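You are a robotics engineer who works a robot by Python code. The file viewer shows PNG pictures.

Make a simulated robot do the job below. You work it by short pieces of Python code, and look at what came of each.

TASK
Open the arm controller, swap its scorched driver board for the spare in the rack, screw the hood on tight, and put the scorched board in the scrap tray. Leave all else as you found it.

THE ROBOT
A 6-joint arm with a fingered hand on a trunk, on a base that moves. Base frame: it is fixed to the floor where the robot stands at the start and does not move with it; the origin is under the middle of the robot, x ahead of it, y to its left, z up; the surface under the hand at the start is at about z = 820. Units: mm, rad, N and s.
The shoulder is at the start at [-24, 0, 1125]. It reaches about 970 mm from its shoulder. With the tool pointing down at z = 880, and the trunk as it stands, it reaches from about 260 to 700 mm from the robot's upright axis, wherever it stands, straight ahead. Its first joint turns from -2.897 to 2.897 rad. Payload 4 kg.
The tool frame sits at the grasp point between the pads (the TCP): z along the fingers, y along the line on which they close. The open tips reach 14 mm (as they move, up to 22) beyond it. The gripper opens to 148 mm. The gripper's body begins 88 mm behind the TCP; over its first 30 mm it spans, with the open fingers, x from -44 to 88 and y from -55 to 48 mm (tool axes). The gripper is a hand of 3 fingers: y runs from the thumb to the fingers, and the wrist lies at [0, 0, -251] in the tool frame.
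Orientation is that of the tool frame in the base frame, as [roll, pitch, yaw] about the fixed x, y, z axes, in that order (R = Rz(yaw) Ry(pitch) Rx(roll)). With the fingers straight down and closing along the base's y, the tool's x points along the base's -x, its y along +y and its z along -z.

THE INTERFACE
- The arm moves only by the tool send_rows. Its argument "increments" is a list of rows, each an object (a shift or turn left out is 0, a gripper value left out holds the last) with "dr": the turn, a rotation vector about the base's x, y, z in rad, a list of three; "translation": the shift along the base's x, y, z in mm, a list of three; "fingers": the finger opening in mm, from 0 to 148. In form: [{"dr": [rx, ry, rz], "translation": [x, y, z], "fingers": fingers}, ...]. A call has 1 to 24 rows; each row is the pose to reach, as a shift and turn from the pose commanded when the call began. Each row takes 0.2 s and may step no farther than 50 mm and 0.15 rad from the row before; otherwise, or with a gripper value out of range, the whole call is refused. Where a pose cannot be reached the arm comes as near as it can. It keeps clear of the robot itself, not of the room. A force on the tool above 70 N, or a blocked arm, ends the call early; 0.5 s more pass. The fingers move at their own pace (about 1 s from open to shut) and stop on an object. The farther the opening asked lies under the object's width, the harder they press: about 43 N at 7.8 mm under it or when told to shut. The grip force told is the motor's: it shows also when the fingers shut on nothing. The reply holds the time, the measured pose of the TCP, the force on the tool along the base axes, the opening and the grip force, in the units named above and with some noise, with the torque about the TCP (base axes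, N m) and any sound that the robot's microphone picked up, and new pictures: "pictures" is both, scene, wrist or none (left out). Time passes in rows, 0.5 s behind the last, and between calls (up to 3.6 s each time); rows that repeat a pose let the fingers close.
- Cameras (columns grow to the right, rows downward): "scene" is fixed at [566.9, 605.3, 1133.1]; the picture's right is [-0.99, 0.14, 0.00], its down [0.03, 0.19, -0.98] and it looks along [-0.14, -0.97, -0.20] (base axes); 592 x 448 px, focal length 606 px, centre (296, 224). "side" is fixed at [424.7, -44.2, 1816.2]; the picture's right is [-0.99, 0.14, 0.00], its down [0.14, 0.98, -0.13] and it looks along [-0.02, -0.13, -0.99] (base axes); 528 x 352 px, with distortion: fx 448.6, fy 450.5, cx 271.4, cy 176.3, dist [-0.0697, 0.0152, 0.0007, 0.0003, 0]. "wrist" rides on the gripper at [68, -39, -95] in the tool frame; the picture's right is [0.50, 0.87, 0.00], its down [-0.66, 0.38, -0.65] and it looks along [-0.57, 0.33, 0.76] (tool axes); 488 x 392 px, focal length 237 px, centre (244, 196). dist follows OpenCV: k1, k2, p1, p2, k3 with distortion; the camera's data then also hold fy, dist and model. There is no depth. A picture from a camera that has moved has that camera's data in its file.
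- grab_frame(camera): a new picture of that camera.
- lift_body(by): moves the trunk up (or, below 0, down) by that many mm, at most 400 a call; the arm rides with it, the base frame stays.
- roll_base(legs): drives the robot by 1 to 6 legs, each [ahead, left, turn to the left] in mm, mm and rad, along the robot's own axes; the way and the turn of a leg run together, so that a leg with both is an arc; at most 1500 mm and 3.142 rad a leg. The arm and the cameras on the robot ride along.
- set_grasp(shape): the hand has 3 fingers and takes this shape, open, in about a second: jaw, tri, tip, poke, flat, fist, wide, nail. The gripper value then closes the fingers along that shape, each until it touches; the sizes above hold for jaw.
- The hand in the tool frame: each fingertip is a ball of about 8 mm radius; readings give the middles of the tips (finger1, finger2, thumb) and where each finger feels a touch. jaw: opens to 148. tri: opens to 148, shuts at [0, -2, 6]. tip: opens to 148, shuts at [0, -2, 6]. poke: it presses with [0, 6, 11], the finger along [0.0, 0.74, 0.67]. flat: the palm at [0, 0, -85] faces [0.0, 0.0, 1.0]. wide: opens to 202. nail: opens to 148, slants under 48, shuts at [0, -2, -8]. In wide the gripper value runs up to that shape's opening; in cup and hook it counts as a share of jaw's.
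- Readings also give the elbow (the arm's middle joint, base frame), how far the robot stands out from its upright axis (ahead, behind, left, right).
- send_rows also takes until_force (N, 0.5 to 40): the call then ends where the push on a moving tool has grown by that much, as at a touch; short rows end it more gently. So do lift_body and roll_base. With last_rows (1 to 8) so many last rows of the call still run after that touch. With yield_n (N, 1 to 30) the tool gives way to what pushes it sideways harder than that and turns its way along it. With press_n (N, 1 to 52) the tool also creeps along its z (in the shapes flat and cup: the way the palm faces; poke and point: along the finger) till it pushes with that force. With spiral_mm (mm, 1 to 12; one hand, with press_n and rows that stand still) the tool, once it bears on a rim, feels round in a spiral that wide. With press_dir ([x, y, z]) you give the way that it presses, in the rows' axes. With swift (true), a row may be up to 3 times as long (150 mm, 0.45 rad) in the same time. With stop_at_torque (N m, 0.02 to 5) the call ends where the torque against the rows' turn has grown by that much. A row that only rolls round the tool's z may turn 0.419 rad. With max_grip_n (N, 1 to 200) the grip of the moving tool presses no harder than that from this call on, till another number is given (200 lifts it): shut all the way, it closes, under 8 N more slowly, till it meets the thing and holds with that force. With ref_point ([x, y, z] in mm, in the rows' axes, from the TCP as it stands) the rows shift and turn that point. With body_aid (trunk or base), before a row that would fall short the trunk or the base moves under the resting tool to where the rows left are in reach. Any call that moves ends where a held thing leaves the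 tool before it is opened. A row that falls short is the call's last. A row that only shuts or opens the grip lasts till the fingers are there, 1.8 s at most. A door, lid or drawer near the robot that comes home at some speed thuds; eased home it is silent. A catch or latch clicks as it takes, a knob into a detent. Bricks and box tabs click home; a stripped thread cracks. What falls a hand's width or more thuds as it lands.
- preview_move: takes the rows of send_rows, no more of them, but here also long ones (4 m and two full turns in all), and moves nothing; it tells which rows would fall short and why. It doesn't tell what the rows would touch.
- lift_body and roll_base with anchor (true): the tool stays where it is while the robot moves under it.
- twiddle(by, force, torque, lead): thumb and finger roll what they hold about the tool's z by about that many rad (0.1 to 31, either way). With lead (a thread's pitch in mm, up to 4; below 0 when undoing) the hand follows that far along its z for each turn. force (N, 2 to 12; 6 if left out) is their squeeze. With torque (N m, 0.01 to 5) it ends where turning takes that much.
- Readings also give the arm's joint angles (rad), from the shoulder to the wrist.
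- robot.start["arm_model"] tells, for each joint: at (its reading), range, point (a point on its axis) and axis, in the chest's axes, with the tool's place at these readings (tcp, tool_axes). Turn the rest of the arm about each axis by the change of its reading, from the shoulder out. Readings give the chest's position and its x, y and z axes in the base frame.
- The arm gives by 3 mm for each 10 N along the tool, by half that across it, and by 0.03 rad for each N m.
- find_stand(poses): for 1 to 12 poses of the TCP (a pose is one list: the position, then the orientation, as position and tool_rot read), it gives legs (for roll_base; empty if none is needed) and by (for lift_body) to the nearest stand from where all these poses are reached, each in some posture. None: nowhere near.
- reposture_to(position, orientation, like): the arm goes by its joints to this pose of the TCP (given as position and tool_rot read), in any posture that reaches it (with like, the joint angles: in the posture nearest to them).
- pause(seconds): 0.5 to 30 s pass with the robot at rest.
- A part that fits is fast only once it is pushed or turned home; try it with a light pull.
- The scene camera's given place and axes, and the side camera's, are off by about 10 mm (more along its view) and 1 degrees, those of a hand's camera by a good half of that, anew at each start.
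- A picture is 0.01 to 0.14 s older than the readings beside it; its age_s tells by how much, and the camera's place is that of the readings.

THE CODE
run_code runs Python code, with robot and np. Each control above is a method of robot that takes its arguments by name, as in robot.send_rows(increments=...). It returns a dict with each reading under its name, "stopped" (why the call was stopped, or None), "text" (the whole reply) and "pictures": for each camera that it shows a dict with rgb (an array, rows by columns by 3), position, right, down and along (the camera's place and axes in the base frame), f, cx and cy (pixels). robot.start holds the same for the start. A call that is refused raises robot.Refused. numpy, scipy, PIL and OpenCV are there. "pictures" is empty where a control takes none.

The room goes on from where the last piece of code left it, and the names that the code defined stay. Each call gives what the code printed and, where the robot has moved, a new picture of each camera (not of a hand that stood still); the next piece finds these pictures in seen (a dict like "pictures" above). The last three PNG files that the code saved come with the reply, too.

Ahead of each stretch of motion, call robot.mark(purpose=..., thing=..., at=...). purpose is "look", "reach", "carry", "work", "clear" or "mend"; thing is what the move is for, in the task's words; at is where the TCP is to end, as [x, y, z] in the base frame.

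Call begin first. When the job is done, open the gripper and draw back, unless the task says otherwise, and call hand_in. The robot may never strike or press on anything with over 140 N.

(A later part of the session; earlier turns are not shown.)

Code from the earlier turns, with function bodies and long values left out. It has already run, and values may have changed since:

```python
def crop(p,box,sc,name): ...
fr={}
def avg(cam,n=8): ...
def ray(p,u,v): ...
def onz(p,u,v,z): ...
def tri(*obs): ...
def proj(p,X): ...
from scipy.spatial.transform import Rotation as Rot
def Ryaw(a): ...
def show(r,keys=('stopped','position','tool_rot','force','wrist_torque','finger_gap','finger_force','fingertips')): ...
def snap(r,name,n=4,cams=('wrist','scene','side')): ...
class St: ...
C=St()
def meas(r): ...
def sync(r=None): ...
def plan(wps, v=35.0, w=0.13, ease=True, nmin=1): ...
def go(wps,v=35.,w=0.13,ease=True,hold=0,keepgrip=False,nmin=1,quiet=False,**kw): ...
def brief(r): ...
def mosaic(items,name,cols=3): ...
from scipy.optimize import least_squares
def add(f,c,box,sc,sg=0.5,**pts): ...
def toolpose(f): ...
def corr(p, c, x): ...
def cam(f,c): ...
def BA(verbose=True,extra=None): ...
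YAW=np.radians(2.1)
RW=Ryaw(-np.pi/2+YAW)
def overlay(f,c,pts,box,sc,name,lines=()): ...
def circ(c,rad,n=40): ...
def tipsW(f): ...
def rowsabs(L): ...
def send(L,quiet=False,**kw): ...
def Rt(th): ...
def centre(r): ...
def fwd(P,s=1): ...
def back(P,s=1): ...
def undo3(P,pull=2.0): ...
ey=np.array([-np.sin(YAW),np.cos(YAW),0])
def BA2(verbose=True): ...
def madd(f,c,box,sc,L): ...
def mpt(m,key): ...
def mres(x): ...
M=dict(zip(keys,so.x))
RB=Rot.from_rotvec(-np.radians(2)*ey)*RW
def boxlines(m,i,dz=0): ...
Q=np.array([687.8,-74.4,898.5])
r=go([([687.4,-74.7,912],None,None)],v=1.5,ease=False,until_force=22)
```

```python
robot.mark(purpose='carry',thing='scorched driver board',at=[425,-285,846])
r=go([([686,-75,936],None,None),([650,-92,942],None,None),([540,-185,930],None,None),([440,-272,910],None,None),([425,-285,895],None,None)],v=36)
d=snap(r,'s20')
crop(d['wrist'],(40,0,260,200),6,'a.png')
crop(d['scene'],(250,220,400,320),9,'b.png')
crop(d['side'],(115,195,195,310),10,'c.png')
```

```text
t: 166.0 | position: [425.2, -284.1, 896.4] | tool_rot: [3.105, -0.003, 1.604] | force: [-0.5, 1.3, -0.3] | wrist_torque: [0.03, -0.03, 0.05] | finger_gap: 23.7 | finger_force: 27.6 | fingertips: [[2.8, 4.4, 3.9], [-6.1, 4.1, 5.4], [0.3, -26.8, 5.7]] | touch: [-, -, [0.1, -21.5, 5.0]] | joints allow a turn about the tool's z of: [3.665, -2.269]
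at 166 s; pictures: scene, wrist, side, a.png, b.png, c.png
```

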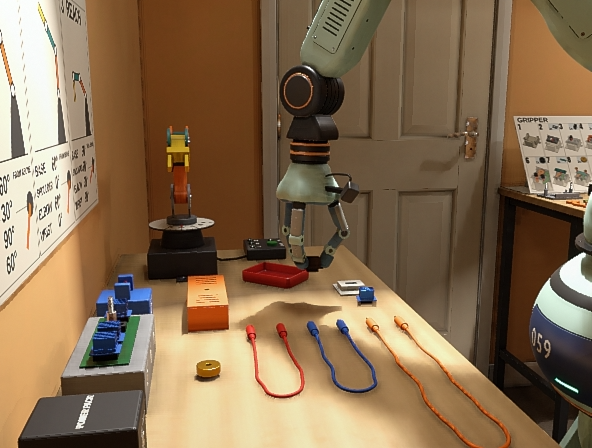

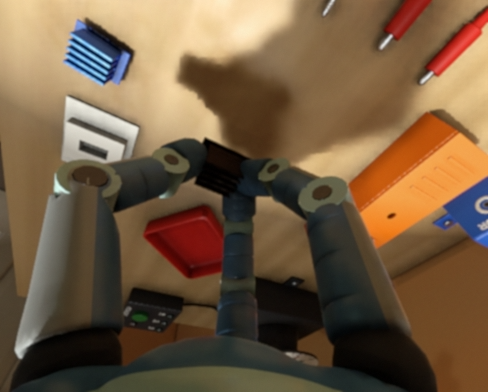

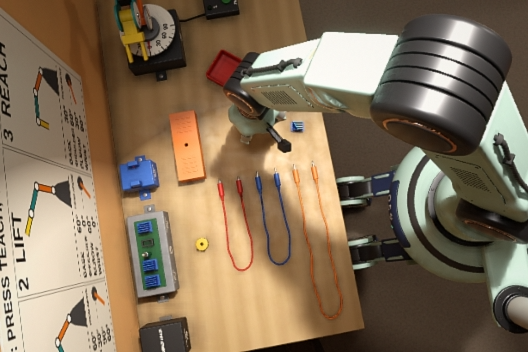

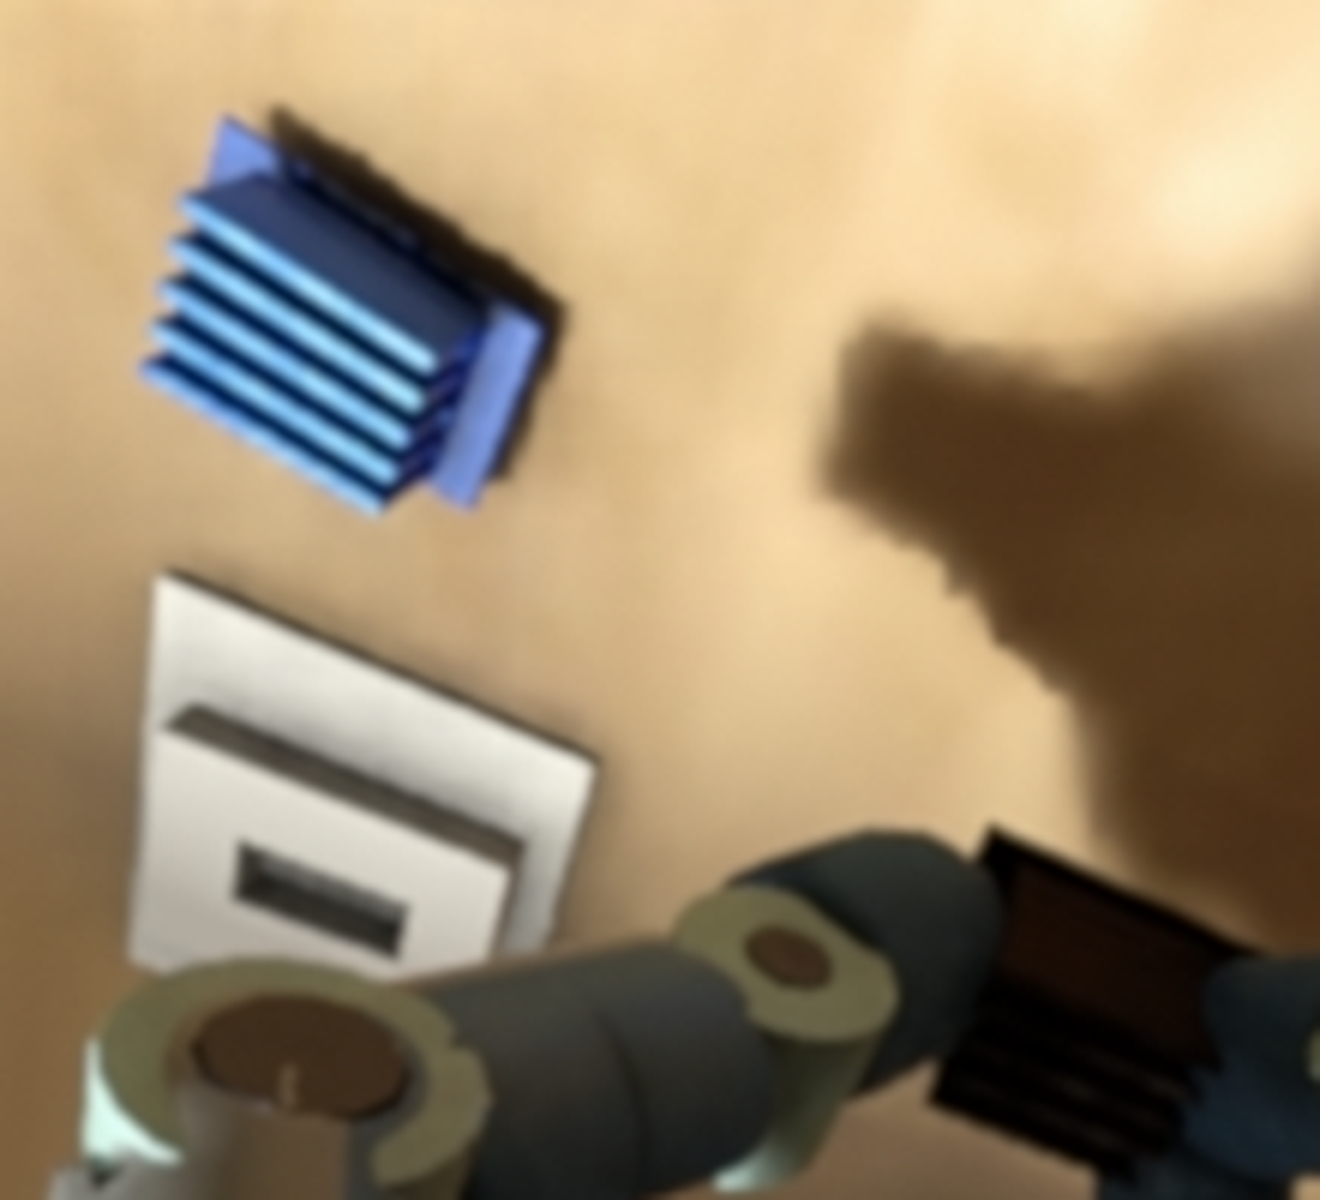

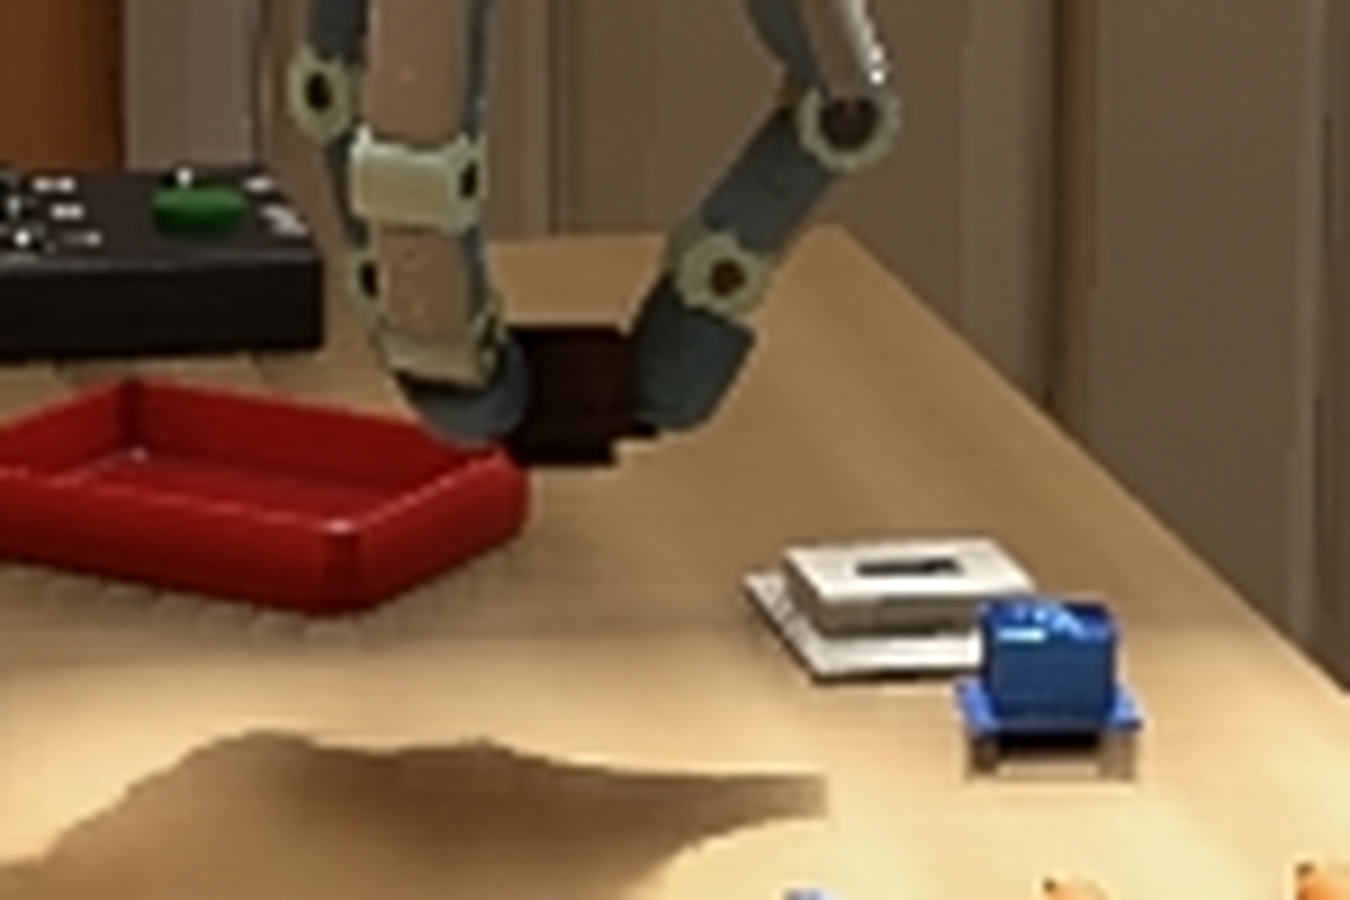

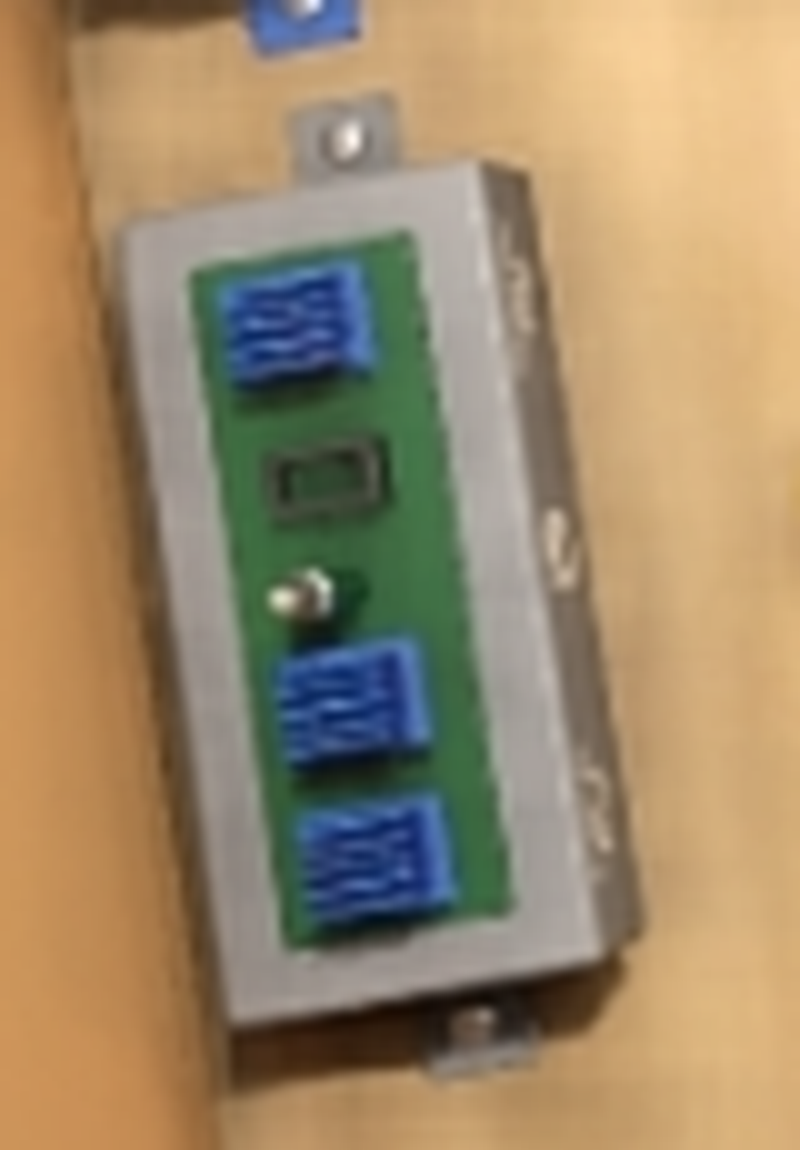

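```python
r=go([([425,-285,852],None,None)],v=20)
r=go([([425,-285,838],None,None)],v=2,ease=False,until_force=2.5)
d=snap(r,'s21')
crop(d['wrist'],(0,0,300,230),5,'a.png')
crop(d['scene'],(280,250,390,320),12,'b.png')
```

```text
t: 167.3 | position: [426.0, -284.2, 852.2] | tool_rot: [3.109, -0.004, 1.603] | force: [0.3, 0.9, -0.1] | wrist_torque: [-0.01, -0.01, 0.01] | finger_gap: 23.7 | finger_force: 28.0 | fingertips: [[2.8, 4.4, 3.9], [-6.1, 4.1, 5.4], [0.3, -26.8, 5.7]] | touch: [-, -, [-0.1, -22.4, 4.4]] | joints allow a turn about the tool's z of: [3.84, -2.094]
t: 169.3 | position: [425.6, -284.9, 841.5] | tool_rot: [3.109, -0.004, 1.603] | force: [0.2, 0.4, -0.4] | wrist_torque: [-0.01, -0.01, 0.04] | finger_gap: 23.7 | finger_force: 27.5 | fingertips: [[2.8, 4.4, 3.9], [-6.0, 4.3, 4.6], [0.3, -26.8, 5.7]] | touch: [-, -, [-0.4, -22.3, 6.1]] | joints allow a turn about the tool's z of: [3.84, -2.094] | stopped in row 7: the force on the tool changed by as much as was asked; the commanded pose now lies on the row's line, as far along as the tool got
at 169 s; pictures: scene, wrist, side, a.png, b.png
```

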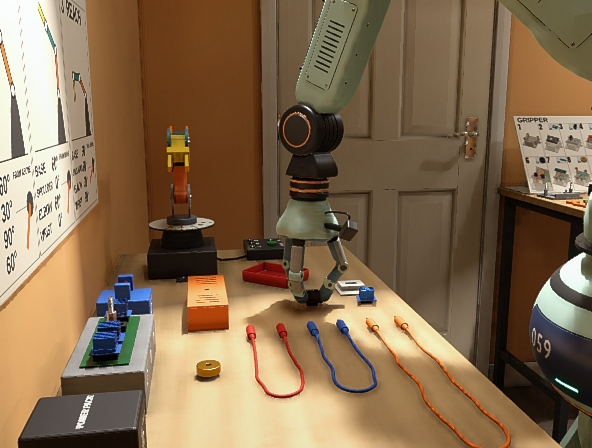

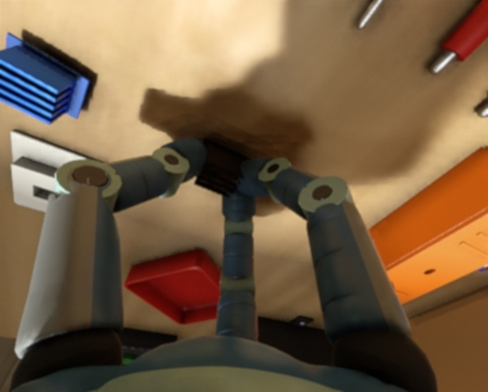

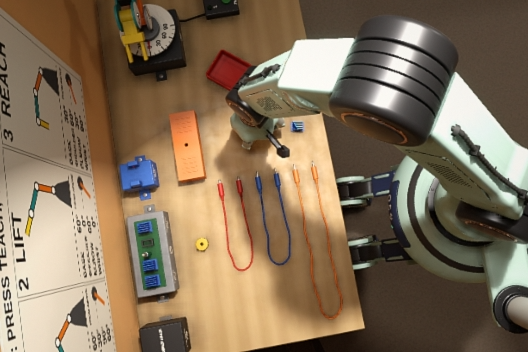

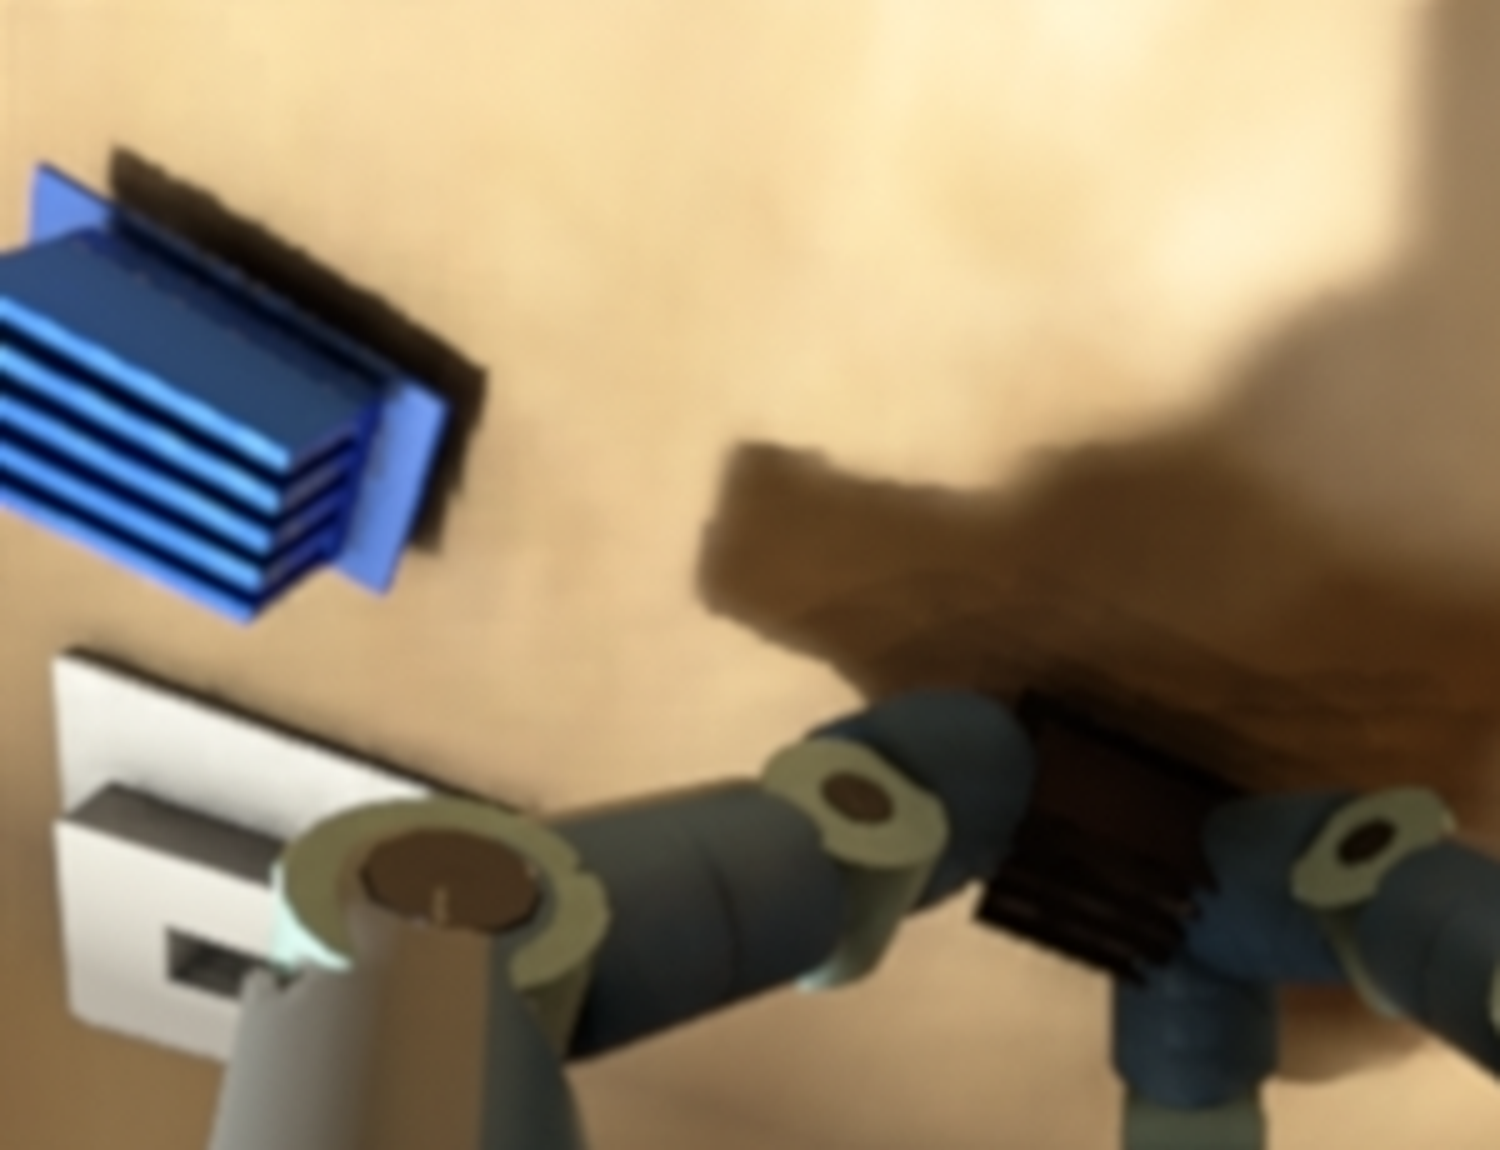

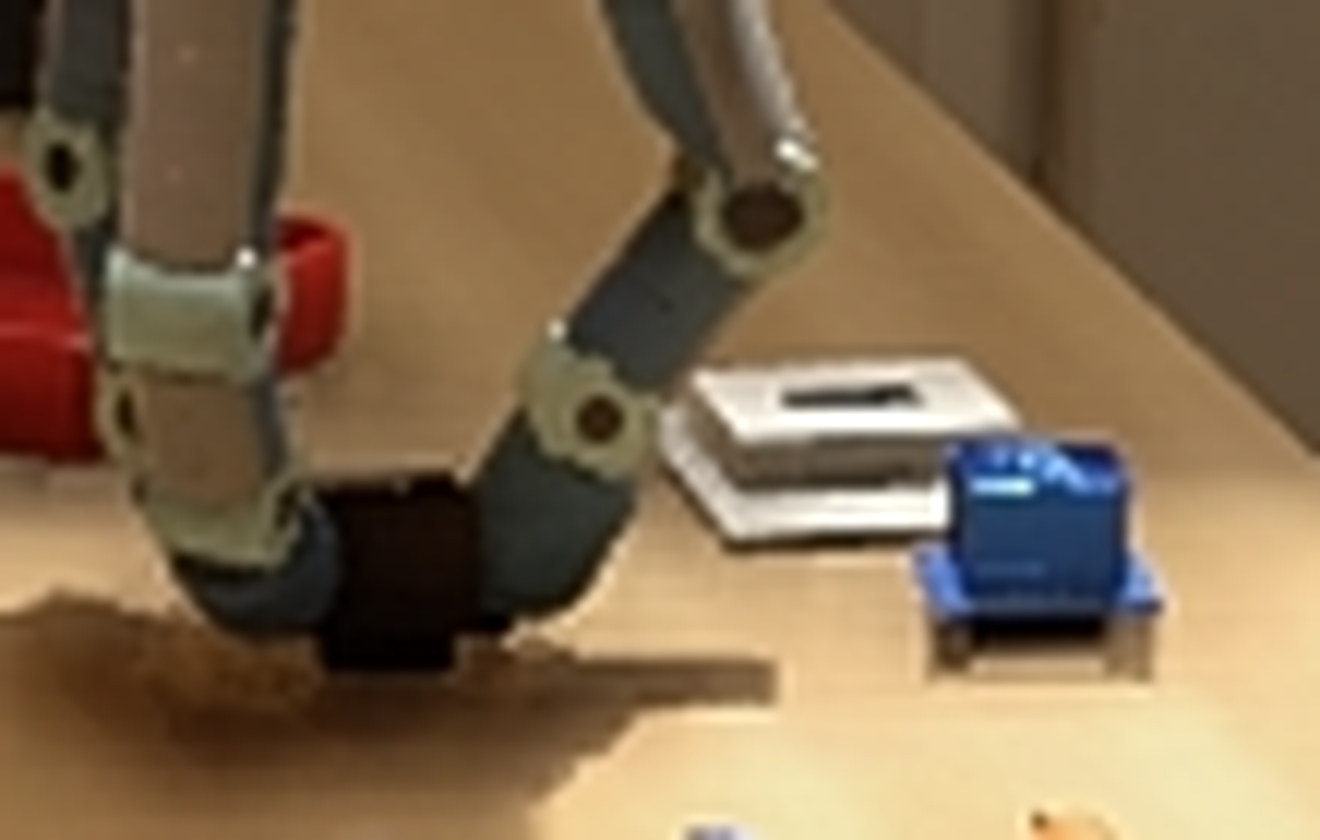

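```python
robot.mark(purpose='clear',thing='scorched driver board',at=[425,-285,870])
r=send([(C.p,C.R,56),(C.p,C.R,56)],max_grip_n=2)
d=snap(r,'s22')
crop(d['wrist'],(130,70,350,290),5,'a.png')
crop(d['scene'],(280,250,390,320),12,'b.png')
def bpt(x,key):
    # board frame: origin in the middle of the heat sink's top
    t,sx,sy=key
    q={'hs':(sx*M['L']/2,sy*M['W']/2,0),'pcb':(sx*M['PL']/2,sy*M['PW']/2,M['zp']-M['zt']),'plug':(sx*8.5,sy*4,-21.5)}[t]
    return x[:3]+(Rot.from_rotvec([x[4],x[5],0])*Rot.from_euler('z',x[3])).apply(q) if len(x)>4 else x[:3]+Rot.from_euler('z',x[3]).apply(q)
def fitboard(obs,x0):
    def f(x): return np.concatenate([proj(cam(fn,c),bpt(x,k))-[b[0]+p[0]/sc,b[1]+p[1]/sc] for fn,c,b,sc,L in obs for k,p in L])
    so=least_squares(f,np.array(x0,float),loss='soft_l1'); print('board',so.x.round(3),'rms',np.sqrt(np.mean(so.fun**2)).round(2)); return so.x
SPO=[('s20','wrist',(40,0),6,[(('hs',-1,1),(181,198)),(('hs',1,1),(440,357)),(('hs',1,-1),(381,519)),(('hs',-1,-1),(138,376)),(('pcb',-1,1),(224,117)),(('pcb',1,1),(542,325)),(('pcb',1,-1),(474,511))]),
('s21','wrist',(0,0),5,[(('hs',1,1),(292,458)),(('hs',1,-1),(248,626)),(('pcb',-1,1),(38,162)),(('pcb',1,1),(448,405)),(('pcb',1,-1),(386,596))]),
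('s21','scene',(280,250),12,[(('pcb',-1,1),(1165,600)),(('pcb',1,1),(940,607)),(('pcb',1,-1),(912,552))])]
SP=fitboard(SPO,[331,-281,843,-0.1])
def rpt(x,k):
    t,sx,sy=k; q={'slot':(sx*x[4]/2,sy*x[5]/2,0),'top':(sx*x[6]/2,sy*x[7]/2,0),'base':(sx*x[8]/2,sy*x[9]/2,-x[10])}[t]
    return x[:3]+Rot.from_euler('z',x[3]).apply(q)
RO=[('s20','wrist',(40,0),6,[(('slot',-1,1),(240,841)),(('slot',1,1),(410,906)),(('slot',1,-1),(398,959)),(('slot',-1,-1),(232,896)),(('top',-1,1),(163,726)),(('top',1,1),(509,868)),(('base',-1,1),(157,576)),(('base',1,1),(597,766)),(('base',-1,-1),(128,958))]),
('s21','wrist',(0,0),5,[(('slot',-1,1),(166,926)),(('slot',-1,-1),(168,981)),(('top',-1,1),(56,820)),(('top',-1,-1),(70,1018)),(('base',-1,1),(53,657))]),
('s21','scene',(280,250),12,[(('top',1,-1),(688,372)),(('top',-1,-1),(962,360)),(('top',1,1),(742,440)),(('base',1,1),(727,538))])]
so=least_squares(lambda x:np.concatenate([proj(cam(fn,c),rpt(x,k))-[b[0]+p[0]/sc,b[1]+p[1]/sc] for fn,c,b,sc,L in RO for k,p in L]),[340,-350,832,.03,18,8,38,30,46,56,8],loss='soft_l1')
RK=so.x; print('rack',RK.round(3),np.sqrt(np.mean(so.fun**2)))
```

```text
t: 171.0 | position: [425.6, -284.9, 841.3] | tool_rot: [3.109, -0.004, 1.603] | force: [0.4, 0.0, 0.4] | mean force: [0.16, 0.02, 0.54] | wrist_torque: [0.02, 0.0, -0.01] | finger_gap: 57.0 | finger_force: 0.0 | fingertips: [[30.7, 17.3, 6.5], [-29.6, 17.4, 6.4], [-0.3, -36.3, 4.6]] | joints allow a turn about the tool's z of: [3.84, -2.094]
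board [ 328.789 -286.839  844.527   -0.081] rms 0.88
rack [ 338.121 -356.511  832.575    0.036   19.787    9.283   39.451   32.719
   49.509   59.899    8.967] 0.3756232099450949
at 171 s; pictures: scene, wrist, side, a.png, b.png
```

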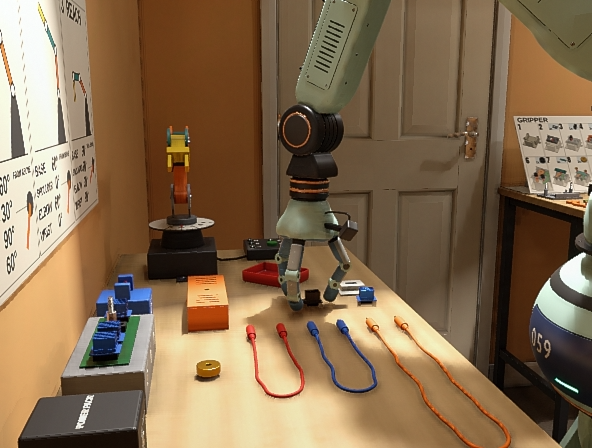

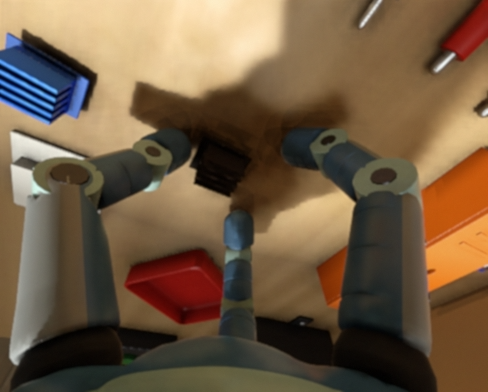

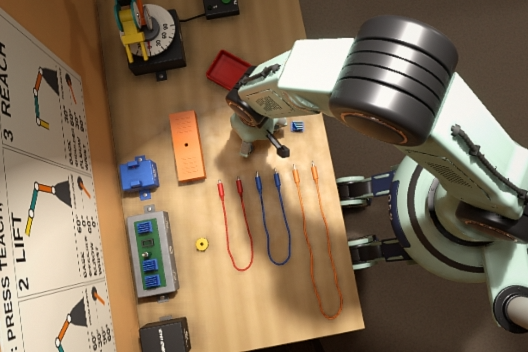

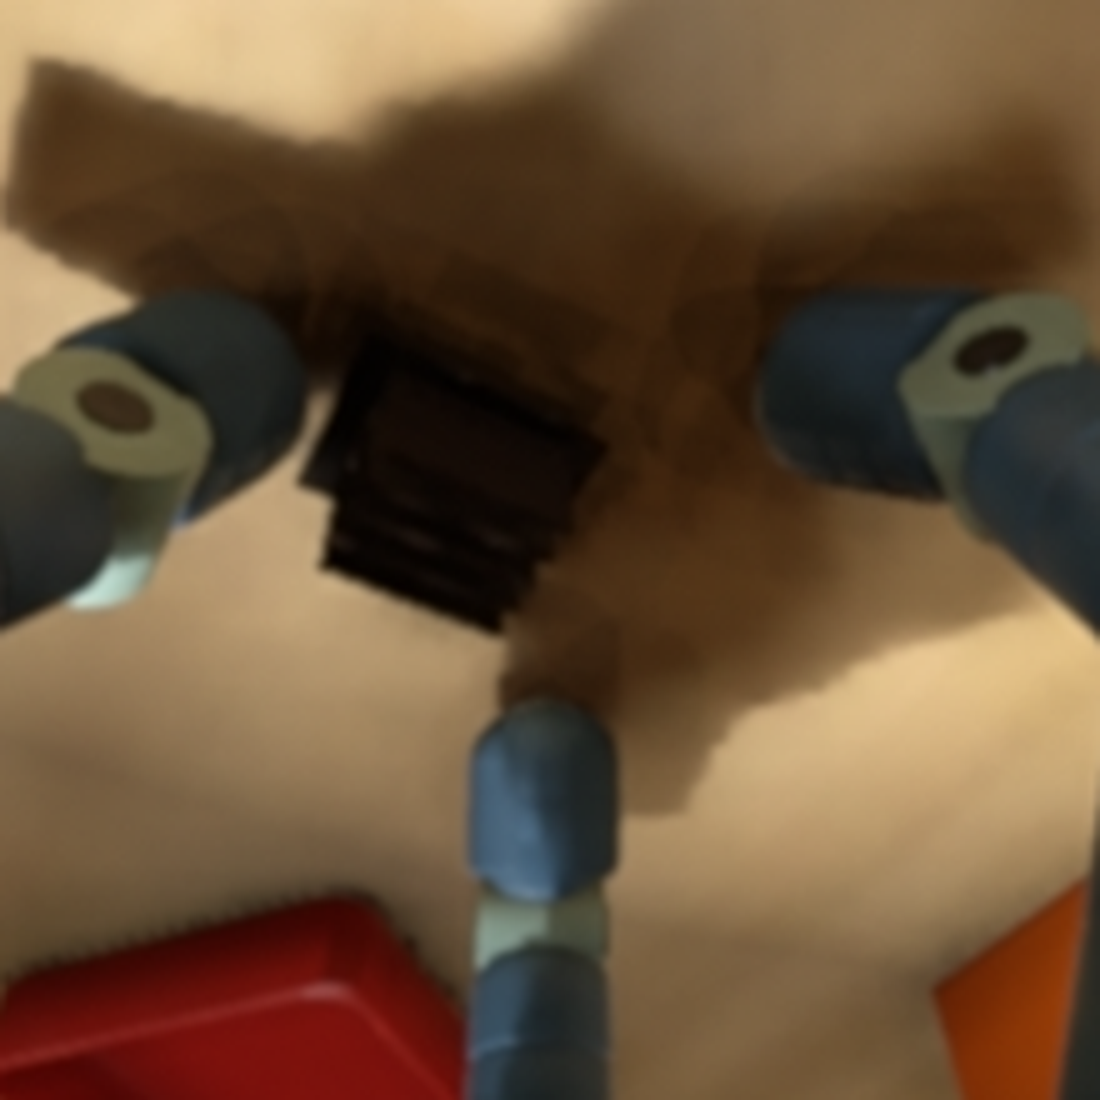

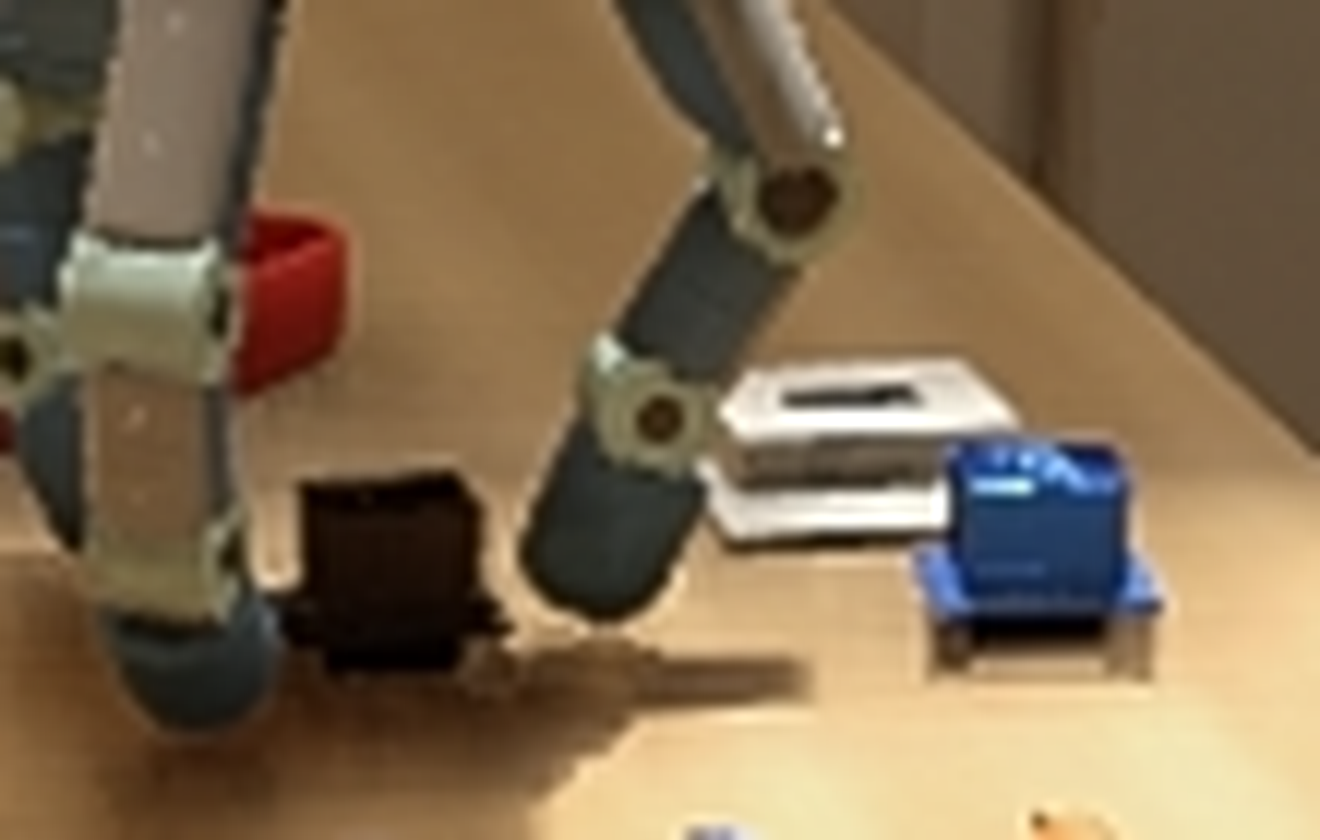

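```python
def bright(f,c,g=0.55):
    p=dict(fr[f][c]); p['rgb']=(255*(p['rgb']/255.)**g).astype(np.uint8); return p
for k in ('s22',): fr[k]['wrist']=avg('wrist',16); fr[k]['scene']=avg('scene',16)
mosaic([(bright('s22','wrist',.45),(180,125,270,205),10),(bright('s19','wrist',.45),(180,125,270,205),10),(bright('s16','wrist',.45),(180,125,270,205),10),(bright('s21','wrist',.45),(180,125,270,205),10)],'a.png',2)
crop(bright('s22','scene',.6),(290,275,385,315),16,'b.png')
```

```text
at 171 s; pictures: a.png, b.png
```

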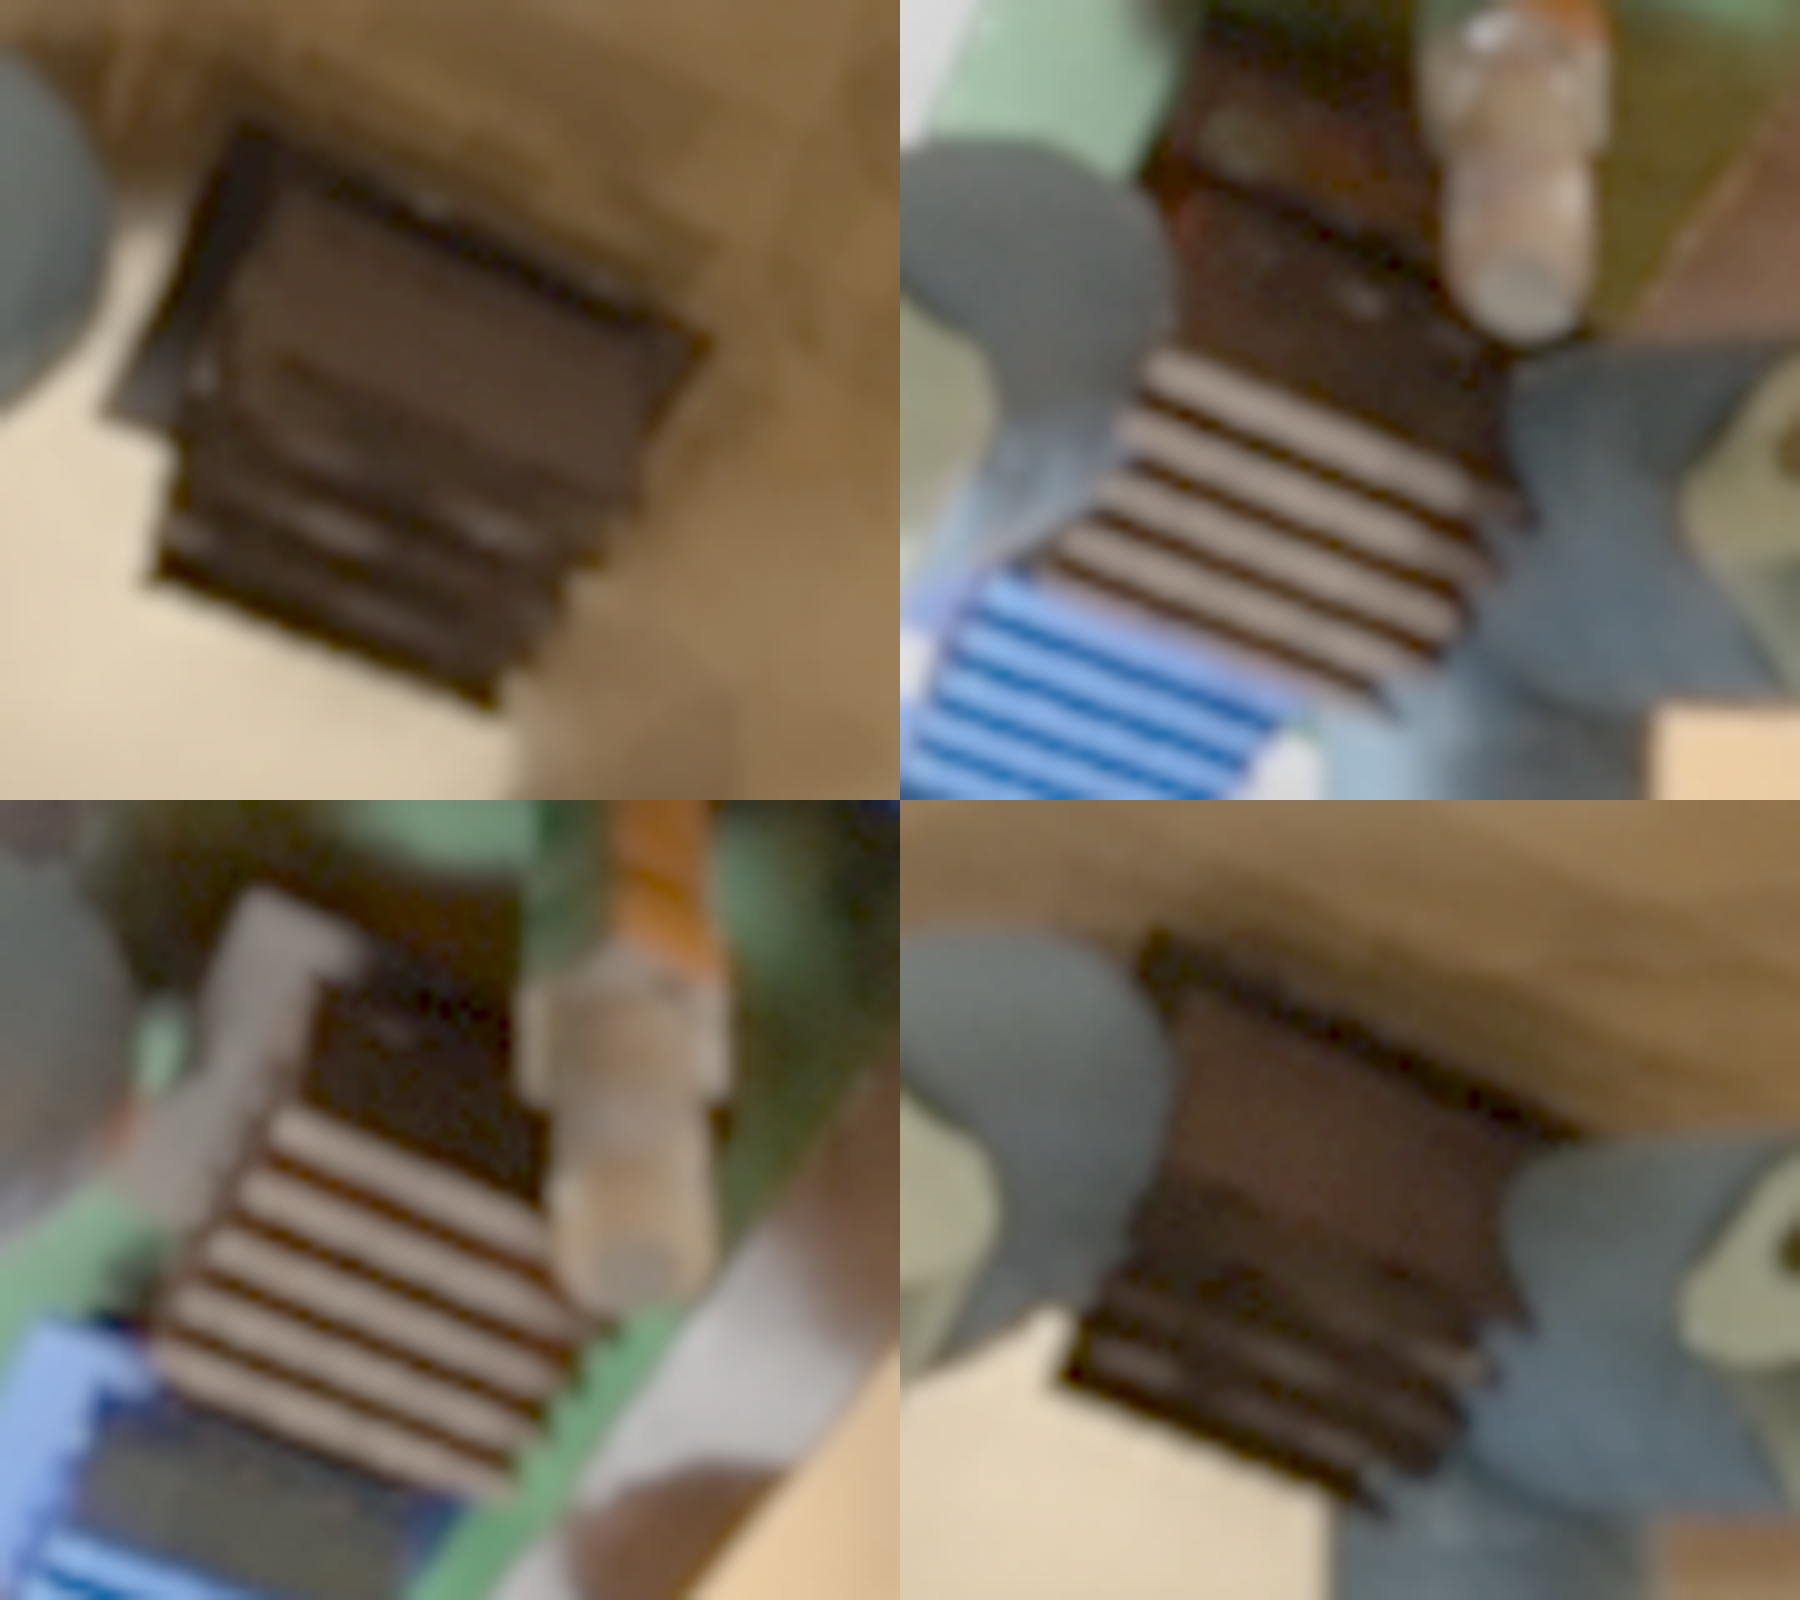

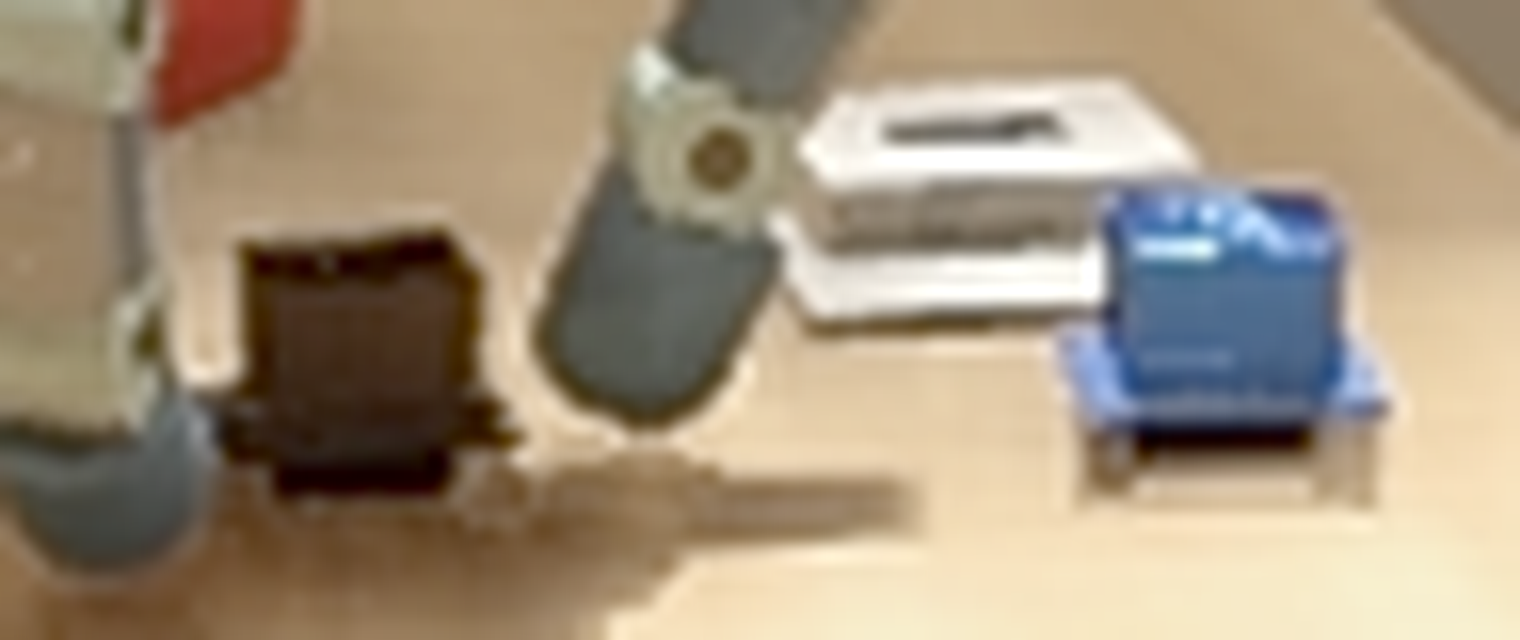

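```python
SCO=[('s22','wrist',(180,125),10,[(('hs',-1,-1),(140,583)),(('hs',1,-1),(497,718)),(('hs',1,1),(645,505)),(('pcb',-1,1),(238,122)),(('pcb',1,1),(713,345)),(('pcb',-1,-1),(100,413))]),
('s22','scene',(290,275),16,[(('hs',1,-1),(238,240)),(('hs',-1,-1),(448,230)),(('pcb',-1,1),(527,432))])]
SCP=fitboard(SCO,[414,-285,843,.03]); fitboard(SCO[:1],[414,-285,843,.03])
for uv in ((272,497),(452,493)):
    o,dd=ray(cam('s22','scene'),290+uv[0]/16,275+uv[1]/16); print('plug',o+dd*(SCP[1]+4-o[1])/dd[1])
o,dd=ray(cam('s22','scene'),290+643/16,275+430/16); print('thumb bottom',o+dd*(-286-o[1])/dd[1])
o,dd=ray(cam('s16','scene'),40+700/7,220+720/7); print('thumb bottom s16',o+dd*(-76-o[1])/dd[1],toolpose('s16')[0])
fitboard(SPO[:2],[331,-281,843,-0.1])
```

```text
board [ 414.373 -285.676  843.576    0.044] rms 0.56
board [ 414.964 -286.875  841.604    0.044] rms 0.47
plug [ 423.1989 -281.6759  821.903 ]
plug [ 405.5213 -281.6759  821.4915]
thumb bottom [ 385.8882 -286.      825.5819]
thumb bottom s16 [649.0477 -76.     880.7074] [687.1 -75.8 896.4]
board [ 329.015 -286.569  845.026   -0.081] rms 0.94
at 171 s; pictures: none, as the robot has not moved
```

```python
def RBy(yaw,tilt=2.): return Rot.from_euler('z',yaw-YAW)*Rot.from_rotvec(-np.radians(tilt)*ey)*RW
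def exy(yaw): return np.array([np.cos(yaw),np.sin(yaw),0])
RS=RBy(SP[3]); G2=SP[:3]+exy(SP[3])*11.0; G2[2]=844.0
r=go([([425,-285,866],None,None)],v=13,ease=False,quiet=True)
robot.mark(purpose='reach',thing='spare driver board',at=G2.round(1).tolist())
r=go([([410,-285,876],RBy(0.01),54),([352,-287.5,875],RS,54),(G2+[0,0,18],RS,54),(G2+[0,0,3],RS,54)],v=22)
d=snap(r,'s23',8)
def blines(x): return [[bpt(x,(t,a,b)) for a,b in((1,1),(1,-1),(-1,-1),(-1,1),(1,1))] for t in('hs','pcb')]
overlay('s23','wrist',tipsW('s23'),(150,100,300,250),9,'a.png',blines(SP))
overlay('s23','scene',tipsW('s23'),(300,240,410,320),12,'b.png',blines(SP))
```

```text
t: 173.6 | position: [341.2, -288.1, 846.6] | tool_rot: [3.103, 0.0, 1.495] | force: [0.6, -0.6, -0.4] | wrist_torque: [0.01, 0.01, -0.04] | finger_gap: 54.4 | finger_force: 0.1 | fingertips: [[30.0, 17.3, 5.1], [-29.5, 17.7, 5.9], [-0.1, -35.0, 4.7]] | joints allow a turn about the tool's z of: [4.014, -1.92]
at 174 s; pictures: scene, wrist, side, a.png, b.png
```

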